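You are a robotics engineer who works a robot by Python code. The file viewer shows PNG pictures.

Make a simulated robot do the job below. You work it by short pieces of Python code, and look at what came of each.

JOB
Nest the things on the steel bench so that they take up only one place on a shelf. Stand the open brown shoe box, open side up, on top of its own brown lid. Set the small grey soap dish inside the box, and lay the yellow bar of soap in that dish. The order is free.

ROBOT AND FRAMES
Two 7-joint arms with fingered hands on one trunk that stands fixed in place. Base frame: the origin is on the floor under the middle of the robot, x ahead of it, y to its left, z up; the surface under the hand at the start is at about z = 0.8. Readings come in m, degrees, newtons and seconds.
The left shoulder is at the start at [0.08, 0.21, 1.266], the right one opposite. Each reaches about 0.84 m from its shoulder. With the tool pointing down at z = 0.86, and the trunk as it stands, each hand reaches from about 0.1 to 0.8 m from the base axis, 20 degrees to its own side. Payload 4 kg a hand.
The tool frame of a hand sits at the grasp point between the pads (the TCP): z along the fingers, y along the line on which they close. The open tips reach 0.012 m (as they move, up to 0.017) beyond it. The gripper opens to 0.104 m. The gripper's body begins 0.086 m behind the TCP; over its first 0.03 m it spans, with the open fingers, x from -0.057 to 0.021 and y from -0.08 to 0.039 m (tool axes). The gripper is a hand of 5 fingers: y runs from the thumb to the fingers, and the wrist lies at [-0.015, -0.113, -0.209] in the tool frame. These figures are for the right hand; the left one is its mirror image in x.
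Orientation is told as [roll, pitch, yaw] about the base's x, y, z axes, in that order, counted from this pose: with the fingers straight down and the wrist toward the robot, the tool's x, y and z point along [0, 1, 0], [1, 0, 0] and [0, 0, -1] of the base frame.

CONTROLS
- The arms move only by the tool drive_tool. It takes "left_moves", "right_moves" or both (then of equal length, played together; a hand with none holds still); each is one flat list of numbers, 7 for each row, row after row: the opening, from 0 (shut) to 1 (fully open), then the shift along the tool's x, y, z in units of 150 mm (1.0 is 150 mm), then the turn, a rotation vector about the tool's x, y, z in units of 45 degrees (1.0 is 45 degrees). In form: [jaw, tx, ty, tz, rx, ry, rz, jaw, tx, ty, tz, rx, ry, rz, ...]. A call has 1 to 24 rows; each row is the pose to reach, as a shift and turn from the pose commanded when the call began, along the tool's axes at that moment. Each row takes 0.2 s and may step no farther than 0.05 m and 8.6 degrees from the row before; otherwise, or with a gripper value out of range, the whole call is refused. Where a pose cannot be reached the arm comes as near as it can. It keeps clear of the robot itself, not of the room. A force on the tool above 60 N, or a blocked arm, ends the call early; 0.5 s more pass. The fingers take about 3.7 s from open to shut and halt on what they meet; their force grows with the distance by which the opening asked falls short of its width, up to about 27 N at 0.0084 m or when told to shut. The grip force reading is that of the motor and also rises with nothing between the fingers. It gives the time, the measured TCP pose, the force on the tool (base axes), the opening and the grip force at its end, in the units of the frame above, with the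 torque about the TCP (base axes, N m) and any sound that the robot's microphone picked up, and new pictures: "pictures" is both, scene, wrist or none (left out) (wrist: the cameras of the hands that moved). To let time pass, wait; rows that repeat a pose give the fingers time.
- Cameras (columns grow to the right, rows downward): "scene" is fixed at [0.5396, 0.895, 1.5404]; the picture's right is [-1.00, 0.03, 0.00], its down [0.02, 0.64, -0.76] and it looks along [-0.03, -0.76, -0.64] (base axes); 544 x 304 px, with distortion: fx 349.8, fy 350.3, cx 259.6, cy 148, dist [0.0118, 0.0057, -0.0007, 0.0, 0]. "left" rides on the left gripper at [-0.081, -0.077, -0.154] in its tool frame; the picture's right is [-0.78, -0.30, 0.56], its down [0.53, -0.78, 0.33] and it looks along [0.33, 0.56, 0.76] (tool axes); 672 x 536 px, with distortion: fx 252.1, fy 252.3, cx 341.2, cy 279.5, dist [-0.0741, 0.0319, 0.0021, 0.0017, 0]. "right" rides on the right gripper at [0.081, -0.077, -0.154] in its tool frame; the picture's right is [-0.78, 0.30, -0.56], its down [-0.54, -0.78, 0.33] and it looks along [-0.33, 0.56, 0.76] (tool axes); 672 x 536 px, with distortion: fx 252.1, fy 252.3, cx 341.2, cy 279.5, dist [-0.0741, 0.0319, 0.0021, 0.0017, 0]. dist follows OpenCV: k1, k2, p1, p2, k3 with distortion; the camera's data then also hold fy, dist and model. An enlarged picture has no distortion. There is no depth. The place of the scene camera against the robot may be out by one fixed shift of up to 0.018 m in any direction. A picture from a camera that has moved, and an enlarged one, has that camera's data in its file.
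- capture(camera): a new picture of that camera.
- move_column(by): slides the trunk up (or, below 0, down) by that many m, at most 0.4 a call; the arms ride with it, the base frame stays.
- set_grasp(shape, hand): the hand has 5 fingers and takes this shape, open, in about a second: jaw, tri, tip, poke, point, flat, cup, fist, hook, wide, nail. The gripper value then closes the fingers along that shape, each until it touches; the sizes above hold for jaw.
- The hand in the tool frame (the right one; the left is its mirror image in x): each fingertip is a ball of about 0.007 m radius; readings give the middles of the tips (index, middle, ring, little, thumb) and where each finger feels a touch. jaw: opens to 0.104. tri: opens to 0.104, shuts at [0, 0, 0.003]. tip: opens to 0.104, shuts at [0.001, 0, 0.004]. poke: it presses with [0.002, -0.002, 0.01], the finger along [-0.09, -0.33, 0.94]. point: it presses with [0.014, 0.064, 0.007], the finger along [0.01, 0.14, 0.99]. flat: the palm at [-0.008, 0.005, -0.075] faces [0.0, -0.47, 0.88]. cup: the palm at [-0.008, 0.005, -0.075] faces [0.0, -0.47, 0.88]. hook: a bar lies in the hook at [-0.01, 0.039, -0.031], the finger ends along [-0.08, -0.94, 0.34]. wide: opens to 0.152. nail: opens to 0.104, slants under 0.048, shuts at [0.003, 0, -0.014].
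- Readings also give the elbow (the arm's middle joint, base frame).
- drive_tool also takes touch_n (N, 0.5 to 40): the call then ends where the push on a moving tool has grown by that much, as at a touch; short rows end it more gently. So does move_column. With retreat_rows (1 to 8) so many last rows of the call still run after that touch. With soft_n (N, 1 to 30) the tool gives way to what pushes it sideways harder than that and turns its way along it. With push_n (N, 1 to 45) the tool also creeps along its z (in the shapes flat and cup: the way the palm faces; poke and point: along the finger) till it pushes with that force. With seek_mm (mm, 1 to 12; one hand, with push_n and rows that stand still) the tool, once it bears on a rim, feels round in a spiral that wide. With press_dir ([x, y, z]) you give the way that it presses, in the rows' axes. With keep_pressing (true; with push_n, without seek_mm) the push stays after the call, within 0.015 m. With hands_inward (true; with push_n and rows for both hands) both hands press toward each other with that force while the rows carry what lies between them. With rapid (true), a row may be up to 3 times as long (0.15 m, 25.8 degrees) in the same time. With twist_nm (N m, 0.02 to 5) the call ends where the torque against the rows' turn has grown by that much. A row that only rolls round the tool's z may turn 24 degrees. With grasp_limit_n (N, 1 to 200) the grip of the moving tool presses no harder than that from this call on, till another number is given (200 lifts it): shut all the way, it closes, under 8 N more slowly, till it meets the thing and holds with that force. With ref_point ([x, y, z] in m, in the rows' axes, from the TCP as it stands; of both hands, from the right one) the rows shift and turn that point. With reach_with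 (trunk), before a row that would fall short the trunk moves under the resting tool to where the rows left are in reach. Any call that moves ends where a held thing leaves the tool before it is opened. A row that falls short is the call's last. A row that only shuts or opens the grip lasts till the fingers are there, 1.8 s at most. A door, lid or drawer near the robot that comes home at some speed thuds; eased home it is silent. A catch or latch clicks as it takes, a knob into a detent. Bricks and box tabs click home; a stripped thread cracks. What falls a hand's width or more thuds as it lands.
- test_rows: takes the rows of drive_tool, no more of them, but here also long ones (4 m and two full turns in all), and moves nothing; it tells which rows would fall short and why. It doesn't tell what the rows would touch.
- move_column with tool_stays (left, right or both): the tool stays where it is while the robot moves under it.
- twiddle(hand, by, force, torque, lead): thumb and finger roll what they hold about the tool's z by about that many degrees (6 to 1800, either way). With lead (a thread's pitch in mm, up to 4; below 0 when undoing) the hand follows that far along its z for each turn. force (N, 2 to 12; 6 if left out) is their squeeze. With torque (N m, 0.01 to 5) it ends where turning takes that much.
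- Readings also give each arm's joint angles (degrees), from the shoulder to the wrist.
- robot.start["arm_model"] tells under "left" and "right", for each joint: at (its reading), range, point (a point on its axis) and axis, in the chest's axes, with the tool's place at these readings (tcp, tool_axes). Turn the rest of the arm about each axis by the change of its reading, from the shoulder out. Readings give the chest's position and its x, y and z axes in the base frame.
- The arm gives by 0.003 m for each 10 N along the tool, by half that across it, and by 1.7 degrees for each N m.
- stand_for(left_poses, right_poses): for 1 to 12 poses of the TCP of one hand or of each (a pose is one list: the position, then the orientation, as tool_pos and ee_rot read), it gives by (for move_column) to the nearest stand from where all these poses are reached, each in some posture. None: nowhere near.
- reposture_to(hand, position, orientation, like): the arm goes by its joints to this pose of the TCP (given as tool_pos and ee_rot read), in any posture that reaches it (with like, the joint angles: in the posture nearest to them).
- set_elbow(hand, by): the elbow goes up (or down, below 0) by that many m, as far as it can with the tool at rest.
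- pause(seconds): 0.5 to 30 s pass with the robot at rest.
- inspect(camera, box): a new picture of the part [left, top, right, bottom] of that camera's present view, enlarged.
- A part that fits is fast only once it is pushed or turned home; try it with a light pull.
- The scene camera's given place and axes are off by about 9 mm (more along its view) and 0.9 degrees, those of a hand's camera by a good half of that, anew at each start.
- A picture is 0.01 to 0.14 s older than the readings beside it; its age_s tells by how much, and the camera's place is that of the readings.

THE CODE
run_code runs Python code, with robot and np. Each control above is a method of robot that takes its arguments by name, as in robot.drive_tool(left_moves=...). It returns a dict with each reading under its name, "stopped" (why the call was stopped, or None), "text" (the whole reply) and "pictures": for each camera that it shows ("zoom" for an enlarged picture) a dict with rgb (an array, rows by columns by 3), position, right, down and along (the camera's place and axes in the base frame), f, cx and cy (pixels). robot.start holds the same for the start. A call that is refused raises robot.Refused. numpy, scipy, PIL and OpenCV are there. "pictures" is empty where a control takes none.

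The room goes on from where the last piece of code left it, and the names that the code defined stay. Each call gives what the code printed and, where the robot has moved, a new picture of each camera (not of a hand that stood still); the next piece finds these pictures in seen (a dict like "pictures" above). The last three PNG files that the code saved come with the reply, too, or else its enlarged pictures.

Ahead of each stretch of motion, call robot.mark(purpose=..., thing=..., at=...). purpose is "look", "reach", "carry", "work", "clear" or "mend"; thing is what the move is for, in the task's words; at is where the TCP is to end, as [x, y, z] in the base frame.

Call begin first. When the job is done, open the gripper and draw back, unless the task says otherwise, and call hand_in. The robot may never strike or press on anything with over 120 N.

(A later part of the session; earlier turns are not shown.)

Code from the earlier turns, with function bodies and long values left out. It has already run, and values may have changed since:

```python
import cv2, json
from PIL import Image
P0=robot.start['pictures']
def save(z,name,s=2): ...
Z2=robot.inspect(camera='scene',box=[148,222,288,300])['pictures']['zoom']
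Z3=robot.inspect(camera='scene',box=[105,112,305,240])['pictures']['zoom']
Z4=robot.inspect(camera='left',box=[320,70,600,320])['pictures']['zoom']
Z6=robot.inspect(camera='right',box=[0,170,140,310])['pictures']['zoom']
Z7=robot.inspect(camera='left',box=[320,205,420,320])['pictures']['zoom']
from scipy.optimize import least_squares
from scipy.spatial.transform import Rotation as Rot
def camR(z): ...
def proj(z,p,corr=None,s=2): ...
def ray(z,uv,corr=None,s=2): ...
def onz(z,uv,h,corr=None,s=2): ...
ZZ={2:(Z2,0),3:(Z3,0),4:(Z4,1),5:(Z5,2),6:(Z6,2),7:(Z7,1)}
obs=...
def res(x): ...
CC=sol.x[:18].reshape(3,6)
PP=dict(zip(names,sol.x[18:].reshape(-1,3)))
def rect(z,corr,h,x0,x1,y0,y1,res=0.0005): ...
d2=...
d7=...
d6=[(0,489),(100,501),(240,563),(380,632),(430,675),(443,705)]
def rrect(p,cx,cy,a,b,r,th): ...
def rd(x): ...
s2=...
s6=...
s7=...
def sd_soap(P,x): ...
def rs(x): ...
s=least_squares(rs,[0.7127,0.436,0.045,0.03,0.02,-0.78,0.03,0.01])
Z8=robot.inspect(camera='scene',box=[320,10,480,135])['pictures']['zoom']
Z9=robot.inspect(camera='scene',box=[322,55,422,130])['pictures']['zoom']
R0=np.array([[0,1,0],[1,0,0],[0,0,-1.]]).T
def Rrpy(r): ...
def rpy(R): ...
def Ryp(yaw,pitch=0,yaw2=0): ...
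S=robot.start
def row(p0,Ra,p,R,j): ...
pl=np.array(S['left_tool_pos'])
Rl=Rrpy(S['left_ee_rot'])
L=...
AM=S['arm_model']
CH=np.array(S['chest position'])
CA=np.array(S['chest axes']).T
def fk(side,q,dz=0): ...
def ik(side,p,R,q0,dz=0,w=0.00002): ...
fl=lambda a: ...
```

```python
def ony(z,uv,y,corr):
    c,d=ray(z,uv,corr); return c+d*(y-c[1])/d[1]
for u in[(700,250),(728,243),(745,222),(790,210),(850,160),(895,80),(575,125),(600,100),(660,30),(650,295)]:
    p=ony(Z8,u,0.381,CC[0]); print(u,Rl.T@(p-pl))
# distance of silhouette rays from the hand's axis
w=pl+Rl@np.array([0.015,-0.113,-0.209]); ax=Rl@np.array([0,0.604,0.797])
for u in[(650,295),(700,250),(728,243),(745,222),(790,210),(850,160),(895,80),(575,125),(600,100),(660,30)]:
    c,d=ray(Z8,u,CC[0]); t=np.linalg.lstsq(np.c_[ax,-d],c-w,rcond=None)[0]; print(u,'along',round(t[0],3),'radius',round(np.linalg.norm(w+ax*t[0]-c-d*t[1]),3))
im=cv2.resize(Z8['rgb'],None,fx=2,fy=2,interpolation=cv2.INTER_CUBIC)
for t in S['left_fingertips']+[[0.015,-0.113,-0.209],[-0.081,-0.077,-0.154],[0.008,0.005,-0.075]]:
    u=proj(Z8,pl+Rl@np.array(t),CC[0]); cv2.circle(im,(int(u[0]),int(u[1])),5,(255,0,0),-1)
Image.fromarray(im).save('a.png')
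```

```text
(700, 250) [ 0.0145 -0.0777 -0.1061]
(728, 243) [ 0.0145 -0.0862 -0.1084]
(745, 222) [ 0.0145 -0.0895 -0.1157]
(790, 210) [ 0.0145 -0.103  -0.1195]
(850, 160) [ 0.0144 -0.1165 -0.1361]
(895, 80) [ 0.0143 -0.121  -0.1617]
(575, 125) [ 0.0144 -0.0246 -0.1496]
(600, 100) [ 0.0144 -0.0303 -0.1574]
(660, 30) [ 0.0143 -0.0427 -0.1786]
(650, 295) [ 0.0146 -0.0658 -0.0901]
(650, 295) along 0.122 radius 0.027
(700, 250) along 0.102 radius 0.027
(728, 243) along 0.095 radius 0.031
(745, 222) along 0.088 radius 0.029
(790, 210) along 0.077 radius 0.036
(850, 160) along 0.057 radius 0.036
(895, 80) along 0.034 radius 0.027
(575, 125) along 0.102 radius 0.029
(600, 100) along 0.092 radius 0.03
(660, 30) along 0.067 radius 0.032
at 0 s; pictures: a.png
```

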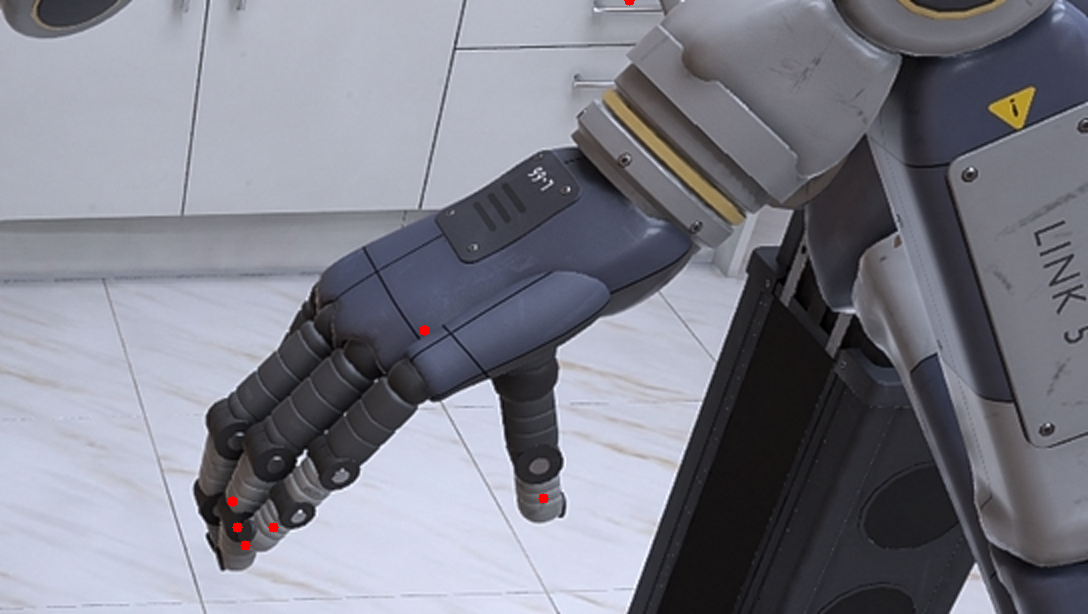

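```python
Za=robot.inspect(camera='scene',box=[130,0,280,110])['pictures']['zoom']; save(Za,'a.png')
Zb=robot.inspect(camera='right',box=[340,350,520,480])['pictures']['zoom']; save(Zb,'b.png')
q0=np.array(AM['left']['at'])
for like in([30,60,-30,50,0,-80,30],[10,55,20,50,0,-80,30],[0,60,60,50,30,-80,30],[40,80,-70,50,80,-80,30]):
    q,e=ik('left',[0.70,0.43,0.93],Ryp(44),like,-0.15); print(np.round(q),round(e,4),fk('left',q,-0.15)[2][3])
    for t in np.linspace(0,1,6):
        p,R,pts=fk('left',q0+(q-q0)*t,-0.15); print('   ',p,np.round(rpy(R)),pts[3])
```

```text
[ 24.  74. -25.  40.   4. -80.  34.] 0.0 [0.3352 0.3348 1.0156]
    [0.3107 0.3638 1.02  ] [ 0. -0.  0.] [0.0597 0.4783 0.9809]
    [0.2848 0.3694 0.8244] [-31.  28.  21.] [-0.0114  0.3671  0.8759]
    [0.3183 0.2169 0.6894] [-58.  49.  12.] [0.0248 0.2357 0.821 ]
    [0.4576 0.0826 0.7027] [-66.  46.   1.] [0.1486 0.17   0.8253]
    [0.6234 0.1379 0.7862] [-37.  30.  17.] [0.2823 0.2137 0.8927]
    [0.7  0.43 0.93] [-0. -0. 44.] [0.3352 0.3348 1.0156]
[ 15.  72.   3.  40. -20. -79.  25.] 0.0 [0.3511 0.281  1.0054]
    [0.3107 0.3638 1.02  ] [ 0. -0.  0.] [0.0597 0.4783 0.9809]
    [0.289  0.4037 0.832 ] [-26.  24.  26.] [-0.0054  0.3704  0.8758]
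    [0.3038 0.2843 0.6672] [-42.  47.  29.] [0.0264 0.2387 0.821 ]
    [0.432  0.1514 0.6446] [-50.  49.  18.] [0.1419 0.1606 0.8253]
    [0.6079 0.1872 0.7384] [-30.  32.  26.] [0.2768 0.1801 0.8898]
    [0.7  0.43 0.93] [-0. -0. 44.] [0.3511 0.281  1.0054]
[ 12.  73.  13.  40. -27. -78.  22.] 0.0 [0.3561 0.2632 1.0079]
    [0.3107 0.3638 1.02  ] [ 0. -0.  0.] [0.0597 0.4783 0.9809]
    [0.2907 0.4141 0.8349] [-25.  23.  28.] [-0.0031  0.3707  0.8752]
    [0.2997 0.3047 0.6621] [-38.  46.  34.] [0.0284 0.2383 0.8206]
    [0.4232 0.1717 0.6294] [-45.  50.  24.] [0.1424 0.1564 0.8261]
    [0.6017 0.2004 0.7247] [-28.  32.  29.] [0.2773 0.1691 0.892 ]
    [0.7  0.43 0.93] [-0. -0. 44.] [0.3561 0.2632 1.0079]
[ 36.  90. -82.  40.  55. -71.  52.] 0.0 [0.3114 0.4026 1.111 ]
    [0.3107 0.3638 1.02  ] [ 0. -0.  0.] [0.0597 0.4783 0.9809]
    [0.2866 0.2847 0.8209] [-48.  32.   5.] [-0.014   0.3537  0.8686]
    [0.3506 0.0641 0.7828] [-92.  38. -22.] [0.0447 0.218  0.817 ]
    [ 0.4655 -0.0788  0.8737] [-89.  30. -31.] [0.196  0.1792 0.8396]
    [ 0.6091 -0.0041  0.8798] [-47.  28.  -4.] [0.3206 0.2699 0.9448]
    [0.7  0.43 0.93] [-0.  0. 44.] [0.3114 0.4026 1.111 ]
at 0 s; pictures: a.png, b.png
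```

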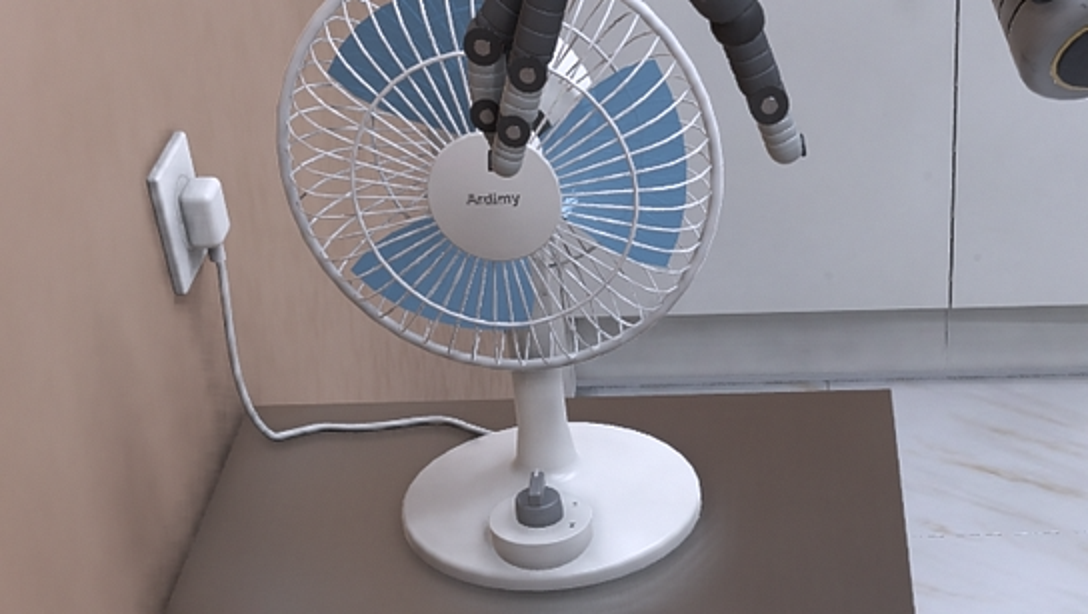

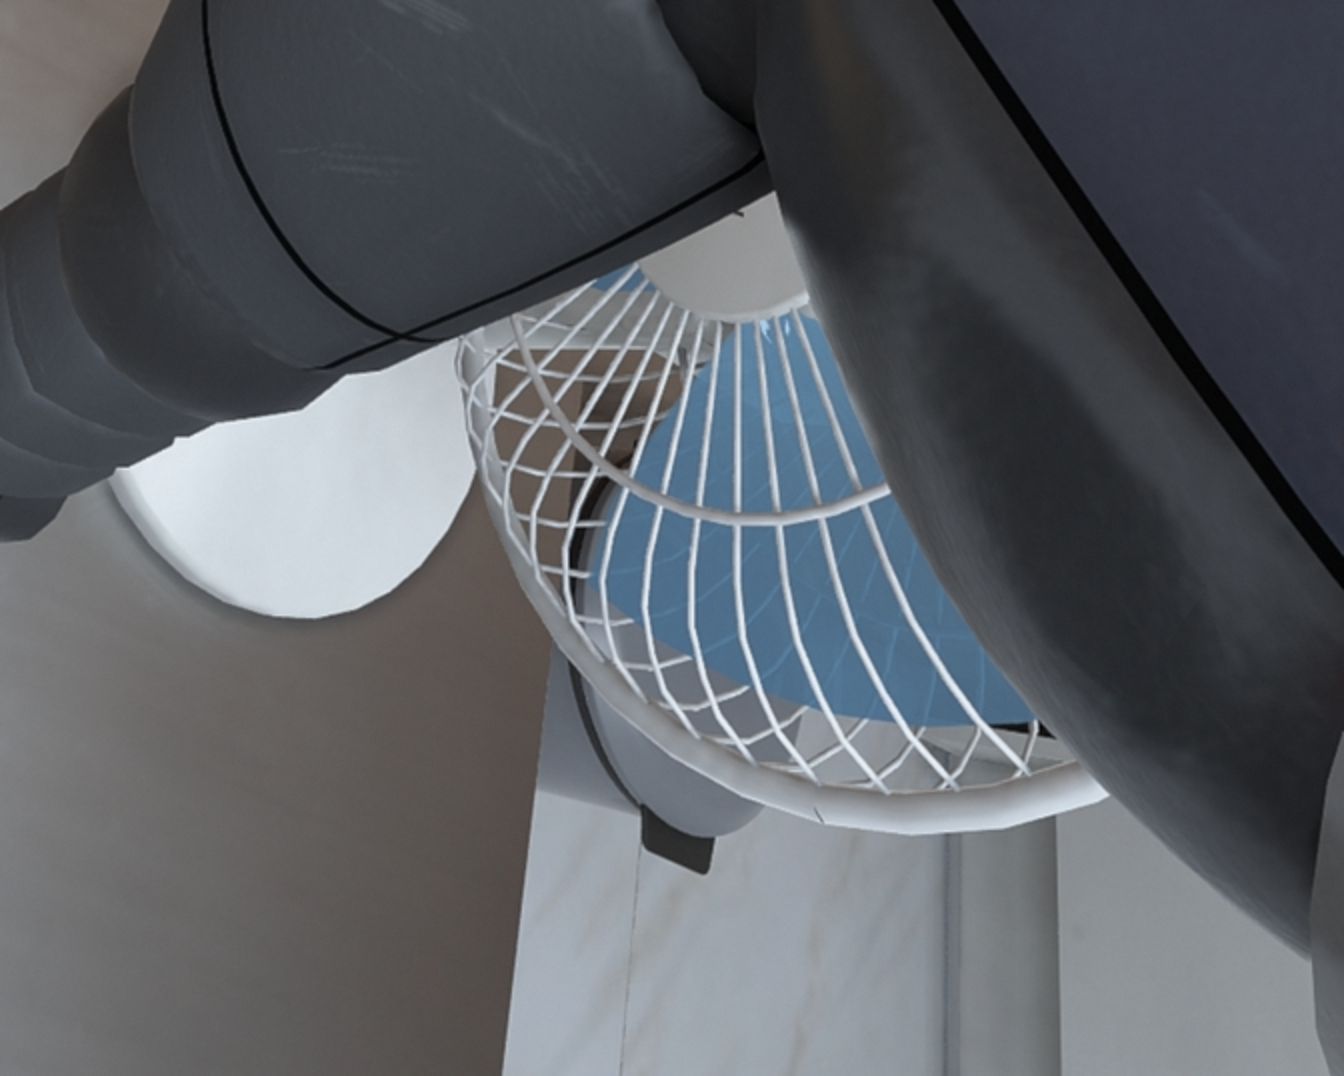

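```python
def tri(rays):
    A=np.zeros((3,3)); b=np.zeros(3)
    for c,d in rays:
        M=np.eye(3)-np.outer(d,d); A+=M; b+=M@c
    p=np.linalg.solve(A,b); return p,[round(float(np.linalg.norm(np.cross(p-c,d))),4) for c,d in rays]
print('hub',tri([ray(Za,(517,205),CC[0]),ray(Zb,(740,212),CC[2])]))
path=[([0.5,0.41,1.05],Ryp(20)),([0.70,0.43,0.98],Ryp(44)),([0.553,0.43,0.98],Ryp(90)),([0.553,0.43,1.11],Ryp(90)),([0.56,0.21,1.11],Ryp(90)),([0.56,0.21,0.97],Ryp(90)),([0.56,0.21,1.11],Ryp(90)),([0.57,0.35,1.05],Ryp(90,38)),([0.79,0.307,1.08],Ryp(90,38))]
print(robot.test_rows(left_moves=sum([row(pl,Rl,p,R,1) for p,R in path],[]))['text'])
q=np.array([24,74,-25,40,4,-80,34.])
for p,R in path[1:]:
    q,e=ik('left',np.array(p),R,q,0); print(np.round(q),round(e,4),fk('left',q,-0.15)[2][[3,5]].ravel())
```

```text
hub (array([ 0.6891, -0.2536,  1.0616]), [0.0003, 0.0003])
left hand would fall short: row 2, 3, 4, 5, 6, 7, 8, 9 (row 2: joint 1, 2 at its end (1 is at the shoulder); short by 0.199 m and 22.0 degrees; another posture of the arm reaches the last pose; with reach_with the robot looks for a place from which the rows are in reach)
left fingertips at the last pose, as now bent (base frame): [[0.796, 0.363, 1.082], [0.783, 0.364, 1.07], [0.767, 0.365, 1.063], [0.744, 0.362, 1.069], [0.79, 0.246, 1.078]]
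[ 24.  65. -26.  38.   2. -69.  38.] 0.0 [0.317  0.3274 0.9716 0.6079 0.3619 1.0391]
[  26.   49.  -24.   68.  -20. -107.   74.] 0.0 [0.2691 0.3124 0.9048 0.538  0.3165 1.0391]
[  13.   62.   -1.   69.  -40. -115.   55.] 0.0 [0.3293 0.27   0.9578 0.538  0.3165 1.1691]
[ -30.   67.   30.   66.  -76. -115.   64.] 0.0 [0.3103 0.0684 0.9834 0.545  0.0965 1.1691]
[ -32.   52.   36.   65.  -68. -103.   78.] 0.0 [0.2659 0.0786 0.9188 0.545  0.0965 1.0292]
[ -30.   67.   30.   66.  -76. -115.   64.] 0.0 [0.31   0.0675 0.9839 0.545  0.0965 1.1691]
[-27.  37.  42. 100. -48. -78.  72.] 0.0 [0.225  0.1227 0.8668 0.4294 0.2365 1.0556]
[ -8.  74.  28.  30. -65. -65. 103.] 0.0 [0.3592 0.1594 1.0149 0.6494 0.1935 1.0856]
at 0 s; pictures: scene
```

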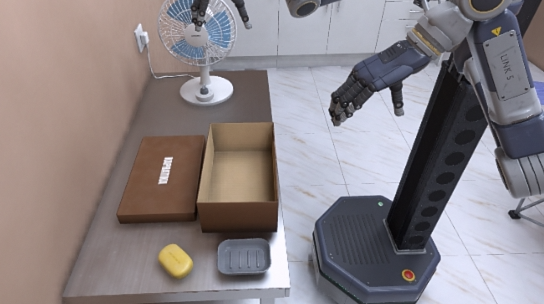

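```python
def swivel(side,p,R,dz):
    sh=np.array([0.0804,0.21 if side=='left' else -0.21,1.2654+dz]); w=np.array(p)+R@[0.015 if side=='left' else -0.015,-0.113,-0.209]
    d=w-sh; L=np.linalg.norm(d); u=d/L; r=np.sqrt(max(0.3007**2-L*L/4,0))
    dn=np.array([0,0,-1.]); dn-=u*(dn@u); dn/=np.linalg.norm(dn); o=np.cross(u,dn)*(1 if side=='left' else -1)
    ax=R@[0,0.604,0.797]; out=[]
    for a in range(-60,151,30):
        e=sh+d/2+r*(np.cos(np.radians(a))*dn+np.sin(np.radians(a))*o); f=(w-e)/np.linalg.norm(w-e)
        out.append(int(np.degrees(np.arccos(f@ax))))
    return round(L,3),out
for dz in(-0.08,-0.11,-0.15):
    print(dz,list(range(-60,151,30)))
    for p,R in[([0.715,0.433,0.82],Ryp(44)),([0.557,0.4326,0.86],Ryp(90)),([0.557,0.4326,0.95],Ryp(90)),([0.56,0.32,0.95],Ryp(90)),([0.56,0.21,0.95],Ryp(90)),([0.56,0.21,0.82],Ryp(90)),([0.575,0.35,0.9],Ryp(90,38)),([0.79,0.307,0.93],Ryp(90,38))]:
        print('  ',p,swivel('left',p,R,dz))
    for p,R in[([0.545,0.04,0.895],Ryp(90,48)),([0.768,-0.003,0.93],Ryp(90,48))]:
        print('  R',p,swivel('right',p,R,dz))
```

```text
-0.08 [-60, -30, 0, 30, 60, 90, 120, 150]
   [0.715, 0.433, 0.82] (np.float64(0.586), [46, 51, 55, 56, 54, 49, 43, 37])
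   [0.557, 0.4326, 0.86] (np.float64(0.489), [69, 86, 99, 106, 104, 94, 79, 62])
   [0.557, 0.4326, 0.95] (np.float64(0.475), [77, 95, 109, 116, 114, 102, 85, 67])
   [0.56, 0.32, 0.95] (np.float64(0.465), [83, 102, 118, 126, 123, 110, 92, 73])
   [0.56, 0.21, 0.95] (np.float64(0.479), [90, 108, 124, 132, 128, 115, 98, 80])
   [0.56, 0.21, 0.82] (np.float64(0.503), [81, 97, 110, 116, 113, 103, 87, 71])
   [0.575, 0.35, 0.9] (np.float64(0.378), [47, 66, 82, 92, 94, 89, 76, 59])
   [0.79, 0.307, 0.93] (np.float64(0.578), [51, 59, 66, 70, 70, 67, 61, 53])
  R [0.545, 0.04, 0.895] (np.float64(0.374), [73, 71, 65, 55, 44, 34, 29, 32])
  R [0.768, -0.003, 0.93] (np.float64(0.56), [60, 59, 54, 46, 36, 25, 18, 20])
-0.11 [-60, -30, 0, 30, 60, 90, 120, 150]
   [0.715, 0.433, 0.82] (np.float64(0.579), [49, 56, 60, 61, 59, 53, 46, 38])
   [0.557, 0.4326, 0.86] (np.float64(0.482), [72, 89, 103, 110, 107, 97, 81, 63])
   [0.557, 0.4326, 0.95] (np.float64(0.474), [80, 97, 112, 119, 116, 104, 87, 69])
   [0.56, 0.32, 0.95] (np.float64(0.465), [85, 104, 120, 129, 126, 113, 94, 76])
   [0.56, 0.21, 0.95] (np.float64(0.478), [92, 110, 126, 135, 131, 118, 100, 83])
   [0.56, 0.21, 0.82] (np.float64(0.495), [83, 100, 113, 120, 117, 106, 90, 73])
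   [0.575, 0.35, 0.9] (np.float64(0.369), [51, 70, 86, 96, 98, 91, 77, 59])
   [0.79, 0.307, 0.93] (np.float64(0.574), [53, 62, 69, 73, 73, 70, 63, 54])
  R [0.545, 0.04, 0.895] (np.float64(0.364), [77, 76, 70, 60, 48, 36, 28, 30])
  R [0.768, -0.003, 0.93] (np.float64(0.555), [63, 62, 58, 49, 39, 27, 19, 20])
-0.15 [-60, -30, 0, 30, 60, 90, 120, 150]
   [0.715, 0.433, 0.82] (np.float64(0.571), [54, 62, 66, 67, 64, 58, 49, 40])
   [0.557, 0.4326, 0.86] (np.float64(0.477), [75, 93, 107, 114, 112, 100, 84, 66])
   [0.557, 0.4326, 0.95] (np.float64(0.476), [83, 101, 116, 123, 120, 107, 90, 72])
   [0.56, 0.32, 0.95] (np.float64(0.467), [88, 107, 124, 133, 129, 116, 98, 79])
   [0.56, 0.21, 0.95] (np.float64(0.48), [95, 113, 129, 139, 135, 121, 104, 86])
   [0.56, 0.21, 0.82] (np.float64(0.486), [86, 103, 118, 125, 122, 110, 93, 76])
   [0.575, 0.35, 0.9] (np.float64(0.36), [56, 76, 92, 102, 103, 94, 78, 58])
   [0.79, 0.307, 0.93] (np.float64(0.57), [56, 65, 73, 77, 77, 73, 66, 56])
  R [0.545, 0.04, 0.895] (np.float64(0.354), [81, 82, 77, 67, 53, 39, 27, 25])
  R [0.768, -0.003, 0.93] (np.float64(0.551), [66, 66, 62, 53, 42, 31, 21, 22])
at 0 s; pictures: none, as the robot has not moved
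```

```python
robot.mark(purpose='reach',thing='yellow bar of soap',at=[0.715,0.433,0.822])
q,e=ik('left',np.array([0.712,0.432,1.04]),Ryp(44),np.array([36,92,-100,36,70,-65,55.]),0); print(q,e)
r=robot.reposture_to(hand='left',position=[0.712,0.432,1.04],orientation=[0,0,44],like=fl(q)); print(r['text'])
```

```text
[ 32.8733  91.2143 -99.5893  34.4162  69.4375 -61.0037  53.8677] 1.081505500470079e-06
Traceback (most recent call last):
  File "code12", line 4, in <module>
    r=robot.reposture_to(hand='left',position=[0.712,0.432,1.04],orientation=[0,0,44],like=fl(q)); print(r['text'])
Refused: it found no way there; nothing moved
at 0 s; pictures: scene
```

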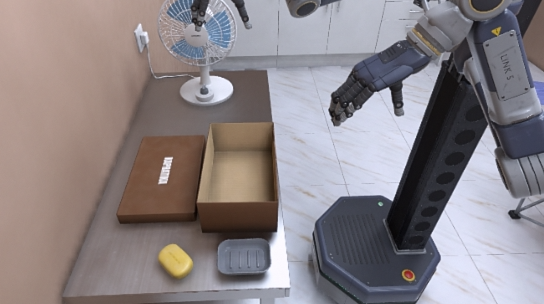

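```python
def rod(a,th):
    K=np.array([[0,-a[2],a[1]],[a[2],0,-a[0]],[-a[1],a[0],0]])
    return np.eye(3)+np.sin(th)[:,None,None]*K+(1-np.cos(th))[:,None,None]*(K@K)
def fkv(side,Q,dz=0):
    m=AM[side]; n=len(Q); R=np.tile(np.eye(3),(n,1,1)); t=np.zeros((n,3)); pts=[]
    for i in range(7):
        a=np.array(m['axis'][i]); a/=np.linalg.norm(a); p=np.array(m['point'][i])
        pts.append(CH+[0,0,dz]+(R@p+t)@CA.T)
        Ri=rod(a,np.radians(Q[:,i]-m['at'][i]))
        t=t+np.einsum('nij,nj->ni',R,p-Ri@p); R=R@Ri
    return CH+[0,0,dz]+(R@np.array(m['tcp'])+t)@CA.T, CA@R@np.array(m['tool_axes']).T, np.stack(pts,1)
rg=np.array(AM['left']['range']); T=np.linspace(0,1,15)[:,None]
def cost(q,pt,Rt,wr):
    P,R,pts=fkv('left',q0+(q-q0)*T)
    u=(P[-1]-P[0]); u/=np.linalg.norm(u); dev=np.linalg.norm(np.cross(P-P[0],u),axis=1)
    return np.r_[P[-1]-pt, wr*Rot.from_matrix(R[-1]@Rt.T).as_rotvec(), 10*np.maximum(0,P[-1,2]-0.035-P[:,2]),10*np.maximum(0,dev-0.17),
                 10*np.maximum(0,0.965-P[:,2]),0.05*max(0,25-q[1]),0.003*max(0,-20-q[0])]
rng=np.random.default_rng(0); sols=[]
for i in range(25):
    qi=np.array([rng.uniform(-60,40),rng.uniform(25,70),rng.uniform(-30,140),rng.uniform(40,120),rng.uniform(-150,150),rng.uniform(-100,100),rng.uniform(-150,150)])
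    s=least_squares(cost,qi,bounds=(rg[:,0]+8,rg[:,1]-8),args=(np.array([0.62,0.43,1.03]),Ryp(40),0.08),max_nfev=150); sols.append((s.cost,s.x))
sols.sort(key=lambda a:a[0]); last=-1
for c,q in sols:
    if abs(c-last)<1e-5: continue
    last=c; p,R,pts=fk('left',q); print(round(c,4),np.round(q),p,np.round(rpy(R)),pts[3])
```

```text
0.0002 [  14.   41.    2.   81.  156.   75. -157.] [0.6164 0.4278 1.0264] [  1. -14.  44.] [0.2579 0.2544 1.0268]
0.0004 [  -0.   40.   22.   83.  146.   68. -161.] [0.6156 0.4269 1.0253] [ -1. -18.  46.] [0.2603 0.2019 1.0247]
0.0006 [-21.  49.  60.  87. 145.  53. 164.] [0.6105 0.428  1.024 ] [  5. -21.  33.] [0.28   0.1167 1.0609]
0.0007 [ -16.   43.   42.   84.  132.   60. -157.] [0.6185 0.4145 1.0284] [ -4. -21.  53.] [0.265  0.1438 1.0376]
0.0038 [-27.  25.  67.  82.  81.  -7. -89.] [0.6208 0.437  1.0105] [-26. -55.  52.] [0.1785 0.1393 0.9902]
0.0134 [-57.  25.  99.  95. -43.   3.  36.] [0.5411 0.4397 1.0013] [-30. -53.  65.] [0.1335 0.0909 0.9946]
0.0461 [  31.   25.  -11.  135. -156.   99. -110.] [0.4653 0.2272 1.1616] [-58.   6.  47.] [0.1708 0.2687 0.9847]
0.0727 [-39.  48.  66.  81.  32. 100. 164.] [0.3103 0.36   1.1676] [100.  -6.  77.] [0.2365 0.0583 1.0581]
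at 0 s; pictures: none, as the robot has not moved
```

```python
def tst(side,path,p0,Ra):
    t=robot.test_rows(**{side+'_moves':fl(sum([row(p0,Ra,p,R,1) for p,R in path],[]))})['text']; return t.split('\n')[0]
end=([0.712,0.432,0.93],Ryp(44))
for via in([([0.33,0.39,0.93],Ryp(0)),([0.5,0.44,0.9],Ryp(10))],
           [([0.35,0.39,0.87],Ryp(0)),([0.5,0.44,0.88],Ryp(10))],
           [([0.36,0.39,0.88],Ryp(44)),([0.5,0.44,0.88],Ryp(44))],
           [([0.33,0.38,0.90],Ryp(44)),([0.5,0.40,0.90],Ryp(60))],
           [([0.40,0.39,0.97],Ryp(0,40,44)),([0.55,0.42,0.95],Ryp(0,25,44))],
           [([0.42,0.42,0.97],Ryp(0,50,60)),([0.55,0.42,0.95],Ryp(0,35,60))],
           [([0.45,0.40,0.93],Ryp(44,50)),([0.58,0.40,0.93],Ryp(44,30))],
           [([0.34,0.33,0.92],Ryp(44)),([0.45,0.30,0.96],Ryp(60))],
           ):
    print([ (v[0],np.round(rpy(v[1]))) for v in via],'\n   ',tst('left',via+[end],pl,Rl))
```

```text
[([0.33, 0.39, 0.93], array([0., 0., 0.])), ([0.5, 0.44, 0.9], array([ 0.,  0., 10.]))] 
    left hand would fall short: row 3 (row 3: joint 1 at its end (1 is at the shoulder); short by 0.168 m and 26.0 degrees; another posture of the arm reaches the last pose; with reach_with the robot looks for a place from which the rows are in reach)
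[([0.35, 0.39, 0.87], array([0., 0., 0.])), ([0.5, 0.44, 0.88], array([ 0.,  0., 10.]))] 
    left hand would fall short: row 3 (row 3: joint 1 at its end (1 is at the shoulder); short by 0.172 m and 26.0 degrees; another posture of the arm reaches the last pose; with reach_with the robot looks for a place from which the rows are in reach)
[([0.36, 0.39, 0.88], array([ 0.,  0., 44.])), ([0.5, 0.44, 0.88], array([ 0.,  0., 44.]))] 
    left hand would fall short: row 3 (row 3: joint 1 at its end (1 is at the shoulder); short by 0.205 m and 0.0 degrees; another posture of the arm reaches the last pose; with reach_with the robot looks for a place from which the rows are in reach)
[([0.33, 0.38, 0.9], array([ 0.,  0., 44.])), ([0.5, 0.4, 0.9], array([ 0.,  0., 60.]))] 
    every row is in reach
[([0.4, 0.39, 0.97], array([ -0., -40.,  44.])), ([0.55, 0.42, 0.95], array([  0., -25.,  44.]))] 
    every row is in reach
[([0.42, 0.42, 0.97], array([  0., -50.,  60.])), ([0.55, 0.42, 0.95], array([  0., -35.,  60.]))] 
    every row is in reach
[([0.45, 0.4, 0.93], array([-40., -33.,  56.])), ([0.58, 0.4, 0.93], array([-22., -21.,  48.]))] 
    every row is in reach
[([0.34, 0.33, 0.92], array([ 0.,  0., 44.])), ([0.45, 0.3, 0.96], array([ 0.,  0., 60.]))] 
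    every row is in reach
at 0 s; pictures: scene
```

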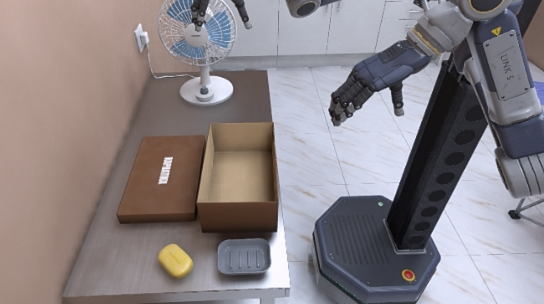

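```python
from scipy.interpolate import CubicSpline, PchipInterpolator
cmd={'left':[pl.copy(),Rrpy([0,0,0]),1.0],'right':[np.array(S['right_tool_pos']),Rrpy([0,0,0]),1.0]}
def curve(side,way):
    p0,Ra,j0=cmd[side]
    X=[np.r_[j0,p0,0,0,0]]+[np.r_[j,p,Rot.from_matrix(Ra.T@R).as_rotvec(degrees=True)] for p,R,j in way]
    X=np.array(X); d=np.diff(X,axis=0)
    L=np.sqrt((np.linalg.norm(d[:,1:4],axis=1)/0.05)**2+(np.linalg.norm(d[:,4:],axis=1)/8.6)**2+(d[:,0]/0.15)**2)+1e-6
    s=np.r_[0,np.cumsum(L)]; return PchipInterpolator(s/s[-1],X)
def ease(n,a=0.25):
    t=np.linspace(0,1,401); v=np.minimum(1,np.minimum(t,1-t)/a); s=np.cumsum(v); s/=s[-1]
    return np.interp(np.arange(1,n+1)/n,t,s)
def poses(side,way,n,a=0.25):
    X=curve(side,way)(ease(n,a)); Ra=cmd[side][1]
    return [(x[1:4],Ra@Rot.from_rotvec(x[4:],degrees=True).as_matrix(),float(np.clip(x[0],0,1))) for x in X]
def rows(side,ps): return fl(sum([row(cmd[side][0],cmd[side][1],p,R,j) for p,R,j in ps],[]))
def steps(side,ps):
    a=[cmd[side]]+list(ps)
    return round(max(np.linalg.norm(np.array(b[0])-c[0]) for b,c in zip(a,a[1:])),3), round(max(np.degrees(Rot.from_matrix(b[1].T@c[1]).magnitude()) for b,c in zip(a,a[1:])),1)
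def test(**k): 
    print({s:steps(s,p) for s,p in k.items()}); print(robot.test_rows(**{s+'_moves':rows(s,p) for s,p in k.items()})['text'])
def go(left=None,right=None,**kw):
    k={s:p for s,p in(('left',left),('right',right)) if p}
    r=robot.drive_tool(**{s+'_moves':rows(s,p) for s,p in k.items()},**kw)
    for s,p in k.items():
        cmd[s]=[np.array(p[-1][0],float),p[-1][1],p[-1][2]]
        if r['stopped']: cmd[s][0]=np.array(r[s+'_tool_pos']); cmd[s][1]=Rrpy(r[s+'_ee_rot'])
        print(s,'aim',np.array(p[-1][0]),rpy(p[-1][1]))
    print(r['text']); return r
PL=poses('left',[([0.41,0.39,0.98],Ryp(0,42,44),0.9),([0.56,0.42,0.975],Ryp(0,28,44),0.8),([0.712,0.432,0.99],Ryp(44),0.75)],24,0.15)
PR=poses('right',[([0.52,-0.12,1.11],Ryp(90,48),0.6)],24)
test(left=PL,right=PR)
rest=[([0.712,0.432,0.93],Ryp(44)),([0.712,0.432,0.98],Ryp(44)),([0.557,0.4326,0.98],Ryp(90)),([0.557,0.4326,0.925],Ryp(90)),([0.557,0.4326,1.06],Ryp(90)),([0.564,0.215,1.06],Ryp(88)),([0.564,0.215,0.93],Ryp(88)),([0.564,0.215,1.06],Ryp(88)),([0.575,0.35,1.06],Ryp(90,38)),([0.79,0.307,1.05],Ryp(90,38))]
test(left=PL[1::2]+[(p,R,1) for p,R in rest])
```

```text
{'left': (np.float64(0.04), np.float64(9.1)), 'right': (np.float64(0.012), np.float64(5.5))}
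left hand would fall short: row 4, 5, 6, 7, 8, 9, 10, 11, 12, 13, 14, 17, 18, 19, 20, 21, 22, 23, 24 (row 4: the arm would meet the robot's body; short by 0.011 m and 4.0 degrees; another posture of the arm reaches the last pose; with reach_with the robot looks for a place from which the rows are in reach)
left fingertips at the last pose, as now bent (base frame): [[0.757, 0.466, 0.987], [0.746, 0.479, 0.986], [0.735, 0.492, 0.99], [0.722, 0.501, 1.009], [0.669, 0.389, 0.988]]
right fingertips at the last pose, as now bent (base frame): [[0.517, -0.063, 1.104], [0.529, -0.062, 1.116], [0.537, -0.062, 1.131], [0.533, -0.064, 1.155], [0.52, -0.18, 1.109]]
{'left': (np.float64(0.219), np.float64(46.0))}
left hand would fall short: row 2, 3, 4, 5, 6, 7, 9, 10, 11, 12, 13, 14, 15, 16, 17, 18, 19, 20, 21, 22 (row 2: the arm would meet the robot's body; short by 0.01 m and 3.0 degrees; another posture of the arm reaches the last pose; with reach_with the robot looks for a place from which the rows are in reach)
left fingertips at the last pose, as now bent (base frame): [[0.796, 0.363, 1.052], [0.783, 0.364, 1.04], [0.767, 0.365, 1.033], [0.744, 0.362, 1.039], [0.79, 0.246, 1.049]]
at 0 s; pictures: scene
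```

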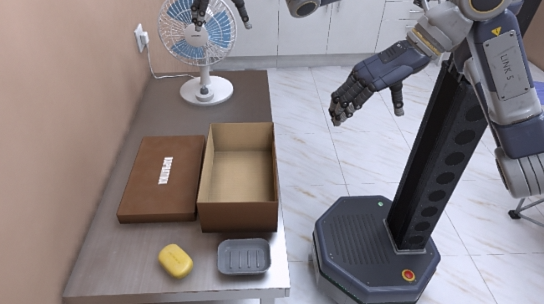

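```python
E=([0.712,0.432,0.99],Ryp(44),0.75)
cands={
'a':[([0.37,0.38,1.05],Ryp(0,15,10),0.95),([0.44,0.40,0.98],Ryp(0,42,40),0.9),([0.57,0.42,0.975],Ryp(0,28,44),0.8),E],
'b':[([0.38,0.39,1.06],Ryp(0,20,15),0.95),([0.46,0.42,0.99],Ryp(0,45,44),0.9),([0.58,0.43,0.98],Ryp(0,32,48),0.8),E],
'c':[([0.36,0.38,1.03],Ryp(0,12,10),0.95),([0.42,0.39,0.95],Ryp(0,30,40),0.9),([0.56,0.41,0.97],Ryp(0,25,48),0.8),E],
'd':[([0.44,0.43,0.98],Ryp(0,42,44),0.9),([0.57,0.43,0.975],Ryp(0,30,48),0.8),E],
'e':[([0.40,0.37,1.05],Ryp(0,22,10),0.95),([0.48,0.38,0.99],Ryp(0,48,35),0.9),([0.59,0.41,0.985],Ryp(0,32,44),0.8),E],
}
for k,w in cands.items():
    ps=poses('left',w,24,0.1); print(k,steps('left',ps),robot.test_rows(left_moves=rows('left',ps))['text'].split('\n')[0])
    print('    +rest',robot.test_rows(left_moves=rows('left',ps[1::2]+[(p,R,1) for p,R in rest]))['text'].split('\n')[0])
```

```text
a (np.float64(0.035), np.float64(7.6)) every row is in reach
    +rest left hand would fall short: row 18, 19, 20, 21 (row 18: the arm would meet the other arm; short by 0.019 m and 0.0 degrees; another posture of the arm reaches the last pose; with reach_with the robot looks for a place from which the rows are in reach)
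b (np.float64(0.034), np.float64(7.4)) every row is in reach
    +rest left hand would fall short: row 18, 19, 20, 21 (row 18: the arm would meet the other arm; short by 0.019 m and 0.0 degrees; another posture of the arm reaches the last pose; with reach_with the robot looks for a place from which the rows are in reach)
c (np.float64(0.038), np.float64(6.8)) every row is in reach
    +rest left hand would fall short: row 18, 19, 20, 21 (row 18: the arm would meet the other arm; short by 0.019 m and 0.0 degrees; another posture of the arm reaches the last pose; with reach_with the robot looks for a place from which the rows are in reach)
d (np.float64(0.036), np.float64(8.7)) every row is in reach
    +rest left hand would fall short: row 18, 19, 20, 21 (row 18: the arm would meet the other arm; short by 0.019 m and 0.0 degrees; another posture of the arm reaches the last pose; with reach_with the robot looks for a place from which the rows are in reach)
e (np.float64(0.03), np.float64(7.3)) every row is in reach
    +rest left hand would fall short: row 18, 19, 20, 21 (row 18: the arm would meet the other arm; short by 0.019 m and 0.0 degrees; another posture of the arm reaches the last pose; with reach_with the robot looks for a place from which the rows are in reach)
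at 0 s; pictures: scene
```

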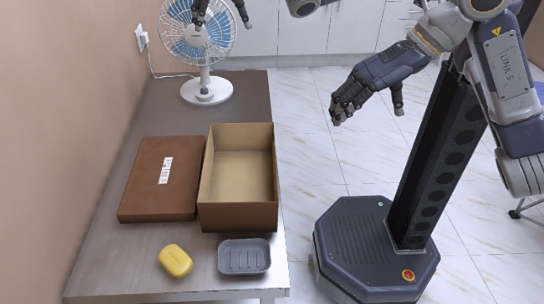

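```python
PL=poses('left',cands['b'],24,0.14)
t=robot.test_rows(left_moves=rows('left',PL),right_moves=rows('right',PR))['text']; print(steps('left',PL),t)
if t.startswith('every row'):
    robot.mark(purpose='reach',thing='yellow bar of soap',at=[0.715,0.433,0.822])
    r=go(left=PL,right=PR)
```

```text
(np.float64(0.036), np.float64(7.7)) every row is in reach
left fingertips at the last pose, as now bent (base frame): [[0.757, 0.466, 0.987], [0.746, 0.479, 0.986], [0.735, 0.492, 0.99], [0.722, 0.501, 1.009], [0.669, 0.389, 0.988]]
right fingertips at the last pose, as now bent (base frame): [[0.517, -0.063, 1.104], [0.529, -0.062, 1.116], [0.537, -0.062, 1.131], [0.533, -0.064, 1.155], [0.52, -0.18, 1.109]]
left aim [0.712 0.432 0.99 ] [ 0.  0. 44.]
right aim [ 0.52 -0.12  1.11] [-48.  -0.  90.]
t: 6.2
left_tool_pos: [0.7112, 0.4304, 0.9899]
left_ee_rot: [0.1, 0.0, 44.1]
left_contact_force: [-0.5, 0.0, -0.2]
left_torque: [-0.02, 0.02, 0.02]
left_opening: 0.0784
left_grasp_force: 0.1
left_shape: jaw
left_fingertips: [[-0.0066, 0.0459, 0.0037], [0.0111, 0.0464, 0.0039], [0.0271, 0.0472, 0.0001], [0.0424, 0.0469, -0.0151], [0.0001, -0.0468, 0.0033]]
left_joint angles: [9.0, 67.3, 23.3, 34.9, -35.9, -65.2, 23.8]
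left_elbow: [0.3493, 0.242, 1.1335]
right_tool_pos: [0.5172, -0.1208, 1.1106]
right_ee_rot: [-47.8, -0.1, 90.1]
right_contact_force: [0.3, -0.3, -0.3]
right_torque: [-0.01, -0.02, 0.0]
right_opening: 0.0625
right_grasp_force: 0.1
right_shape: jaw
right_fingertips: [[0.0061, 0.0383, 0.0035], [-0.011, 0.0385, 0.0041], [-0.0271, 0.0381, 0.0001], [-0.0423, 0.0399, -0.0134], [0.0, -0.039, 0.0039]]
right_joint angles: [45.9, 45.0, -51.2, 114.6, 59.0, -76.9, -68.9]
right_elbow: [0.2086, -0.3681, 1.0451]
left joints allow a turn about the tool's z of: [60.0, -30.0]
right joints allow a turn about the tool's z of: [320.0, -200.0]
trunk travel left (down, up): [-0.641, 0.199]
chest position: [0.0033, -0.0004, 1.2678]
chest axes: [[1.0, 0.0, -0.0031], [0.0, 1.0, -0.0001], [0.0031, 0.0001, 1.0]]
at 6 s; pictures: scene, right, left
```

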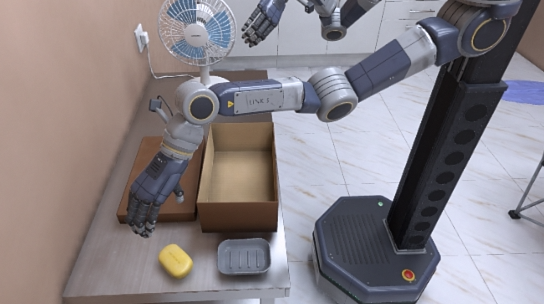

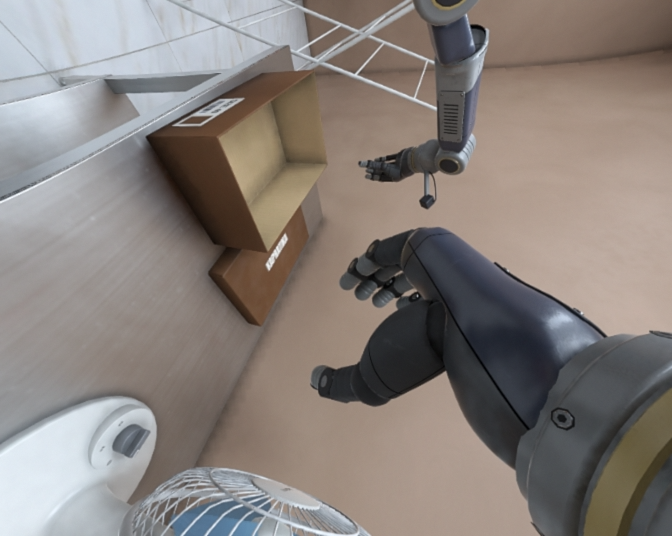

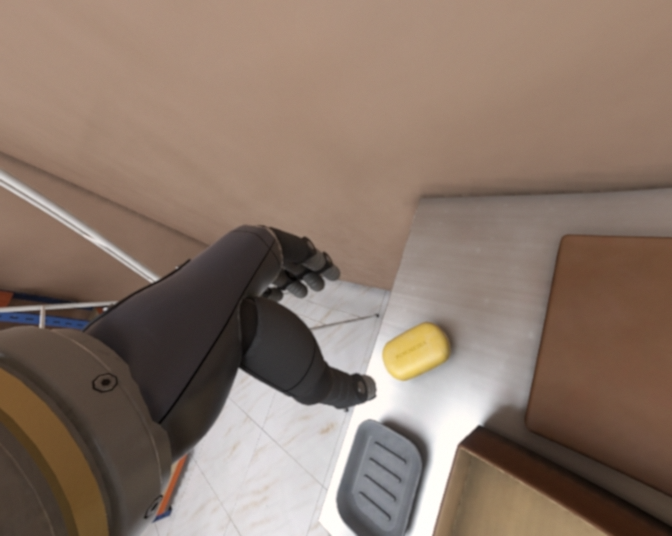

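```python
for s_ in('left','right'): cmd[s_][0]=np.array(r[s_+'_tool_pos'])
Z10=robot.inspect(camera='left',box=[325,310,545,536])['pictures']['zoom']
Z11=robot.inspect(camera='right',box=[130,55,350,335])['pictures']['zoom']
def over(z,corr,pts,name):
    im=cv2.resize(z['rgb'],None,fx=2,fy=2,interpolation=cv2.INTER_CUBIC)
    for n,p in pts.items():
        u=proj(z,p,corr)
        if 0<u[0]<im.shape[1] and 0<u[1]<im.shape[0]:
            cv2.circle(im,(int(round(u[0])),int(round(u[1]))),2,(255,0,0),-1); print(n,np.round(u),end='; ')
    print(); Image.fromarray(im).save(name)
over(Z10,CC[1],PP,'a.png'); over(Z11,CC[2],PP,'b.png')
```

```text
B [785. 606.]; Bi [884. 547.]; r1f [531. 701.]; r1n [391. 611.]; r2f [507. 789.]; r2n [370. 688.]; r3f [483. 875.]; r3n [347. 770.]; r4f [456. 970.]; r4n [323. 853.]; sP [485. 205.]; sA [621. 133.]; 
A [952.  75.]; B [1011.  445.]; C [793. 775.]; D [592. 336.]; A0 [756.  86.]; Bi [857. 434.]; Ci [594. 737.]; L1 [946. 712.]; L2 [ 768. 1047.]; L3 [628. 864.]; r1f [871. 279.]; r1n [896. 252.]; r2f [863. 243.]; r2n [887. 218.]; r3f [853. 205.]; r3n [879. 181.]; r4f [843. 163.]; r4n [870. 141.]; sP [958. 418.]; sA [951. 475.];
at 6 s; pictures: a.png, b.png
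```

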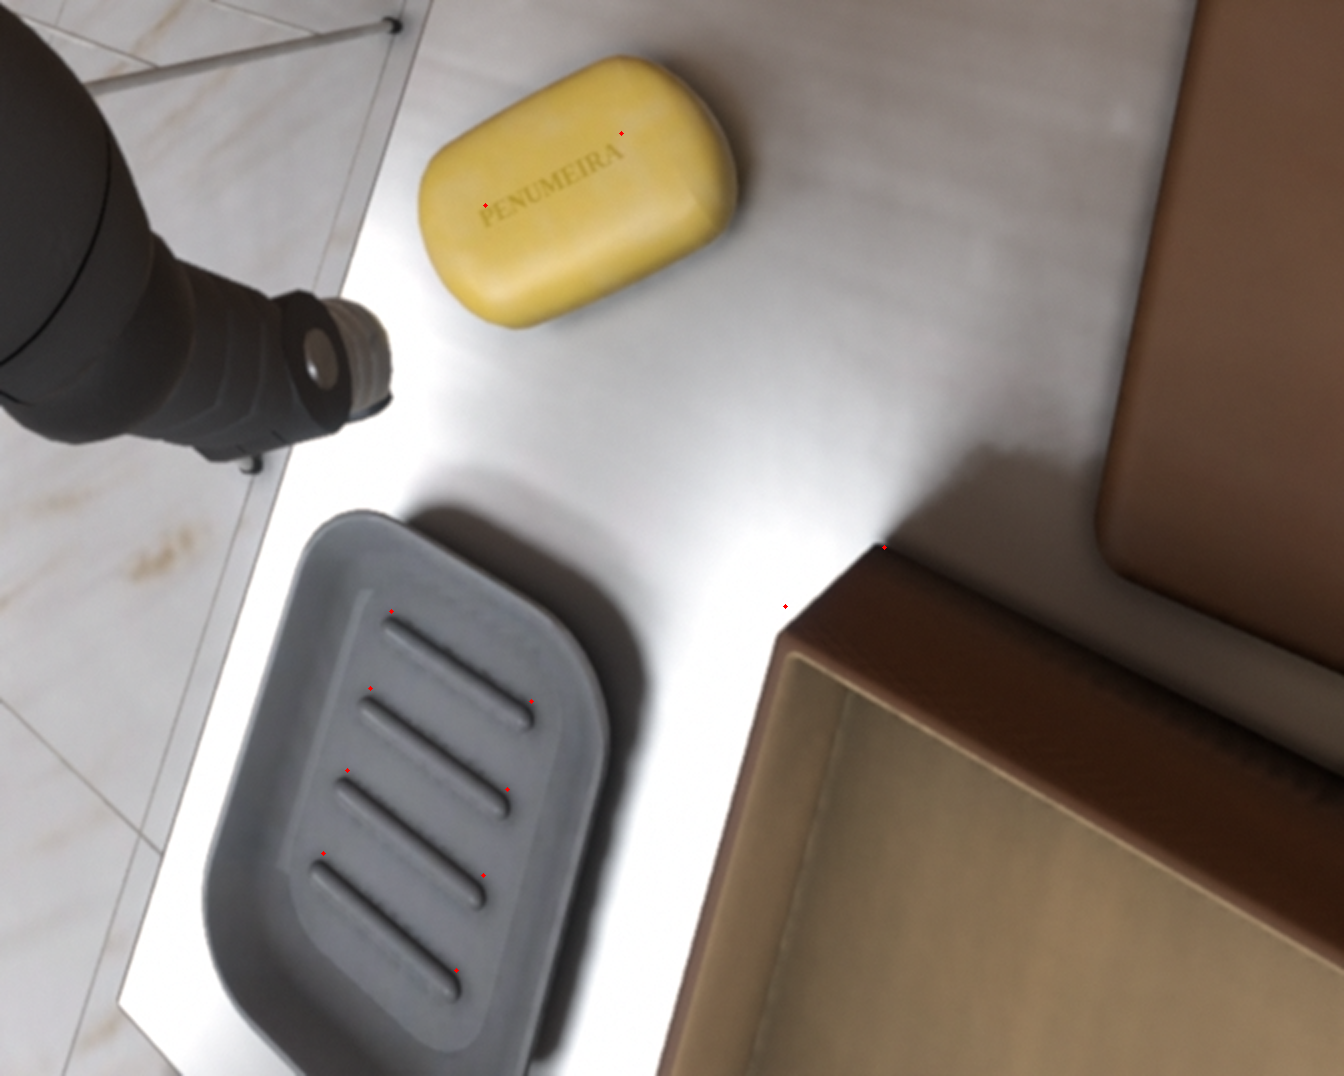

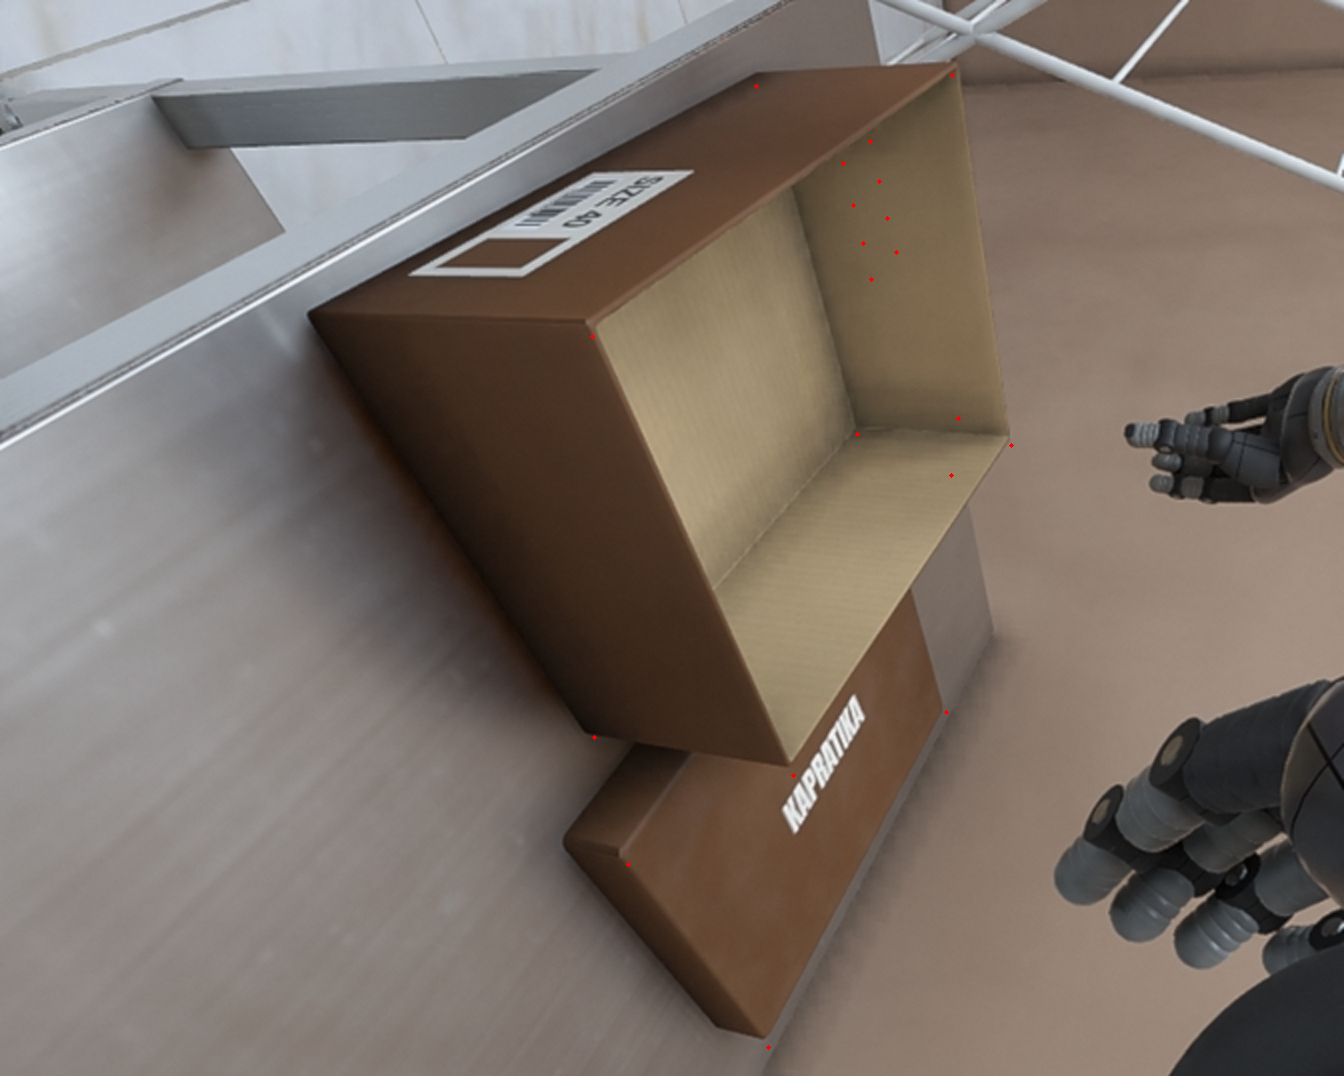

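```python
ZZ[10]=(Z10,1); ZZ[11]=(Z11,2)
shot={2:None,3:None,4:0,7:0,5:1,6:1,10:2,11:3}
new={10:{'B':(779,634),'B0':(878,543),'r1f':(525,718),'r1n':(390,626),'r2f':(501,806),'r2n':(367,706),'r3f':(477,897),'r3n':(343,787),'r4f':(451,989),'r4n':(318,870),'sP':(481,217),'sA':(620,149)},
11:{'A':(957,61),'B':(1010,437),'C':(790,766),'D':(588,320),'A0':(755,72),'Bi':(857,430),'L1':(944,710),'L2':(765,1038),'L3':(620,855),'D0':(307,314),'C0':(587,734),'L30':(562,845),'L20':(717,1028)},
3:{'B0':(529,579),'L4':(490,484),'L10':(135,536),'L40':(500,522)},2:{'B0':(420,89)},4:{'D0':(1135,600)}}
for k,d in new.items():
    for n,uv in d.items(): obs.setdefault(n,{})[k]=uv
known=[(Z8,0,pl+Rl@np.array(S['left_fingertips'][4]),(541,500))]
def bundle():
    global CC,PP,SH
    names=[n for n in obs if len({shot[k] for k in obs[n]})>1]; ns=max(v for v in shot.values() if v is not None)+1
    def res(x):
        C=x[:18].reshape(3,6); H=x[18:18+6*ns].reshape(ns,6); P=x[18+6*ns:].reshape(-1,3); r=[]
        for i,n in enumerate(names):
            for k,uv in obs[n].items():
                z,ci=ZZ[k]; c=C[ci]+(H[shot[k]] if shot[k] is not None else 0)
                sg=0.0015*(1+((uv[0]/2-z['cx'])**2+(uv[1]/2-z['cy'])**2)/z['f']**2)**0.75
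                r+=list((proj(z,P[i],c)-uv)/(2*z['f'])/sg)
        for z,ci,p,uv in known: r+=list((proj(z,p,C[ci])-uv)/(2*z['f'])*np.linalg.norm(p-z['position'])/0.0015)
        r+=list(C[0,:3]/0.012)+list(C[0,3:]/np.radians(0.6))
        for j in(1,2): r+=list(C[j,:3]/0.003)+list(C[j,3:]/np.radians(0.35))
        r+=list((H/np.r_[[0.0005]*3,[0.0017]*3]).ravel())
        return np.array(r)
    x0=np.r_[np.zeros(18+6*ns),np.concatenate([tri([ray(ZZ[k][0],uv) for k,uv in obs[n].items()])[0] for n in names])]
    sol=least_squares(res,x0,loss='soft_l1'); CC=sol.x[:18].reshape(3,6); SH=sol.x[18:18+6*ns].reshape(ns,6); PP=dict(zip(names,sol.x[18+6*ns:].reshape(-1,3)))
    print(CC, np.sqrt(np.mean(sol.fun**2)))
    for n in names: print(n,PP[n])
bundle()
```

```text
[[ 0.0114 -0.0011  0.0084 -0.005   0.      0.0065]
 [ 0.0015  0.0004  0.0008 -0.0067  0.0005 -0.0004]
 [ 0.0004  0.0015  0.0005 -0.0026  0.0031 -0.0002]] 0.41500543480000707
A [0.467  0.3515 0.9145]
B [0.6565 0.347  0.9148]
C [0.6467 0.0375 0.9157]
D [0.4577 0.0428 0.9163]
A0 [0.4672 0.3518 0.7995]
Bi [0.6538 0.3445 0.804 ]
Ci [0.6441 0.0391 0.8043]
L1 [0.8733 0.3082 0.8342]
L2 [ 0.8728 -0.0078  0.8339]
L3 [ 0.6781 -0.0088  0.8345]
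r1f [0.5818 0.4096 0.8068]
r1n [0.5816 0.4505 0.8064]
r2f [0.5609 0.4096 0.807 ]
r2n [0.5607 0.4503 0.8063]
r3f [0.54   0.4095 0.8073]
r3n [0.5398 0.4503 0.8063]
r4f [0.5187 0.4098 0.807 ]
r4n [0.5188 0.4505 0.8062]
sP [0.6949 0.4487 0.8299]
sA [0.7243 0.4183 0.8291]
B0 [0.6568 0.3463 0.799 ]
D0 [0.458  0.0431 0.801 ]
at 6 s; pictures: none, as the robot has not moved
```

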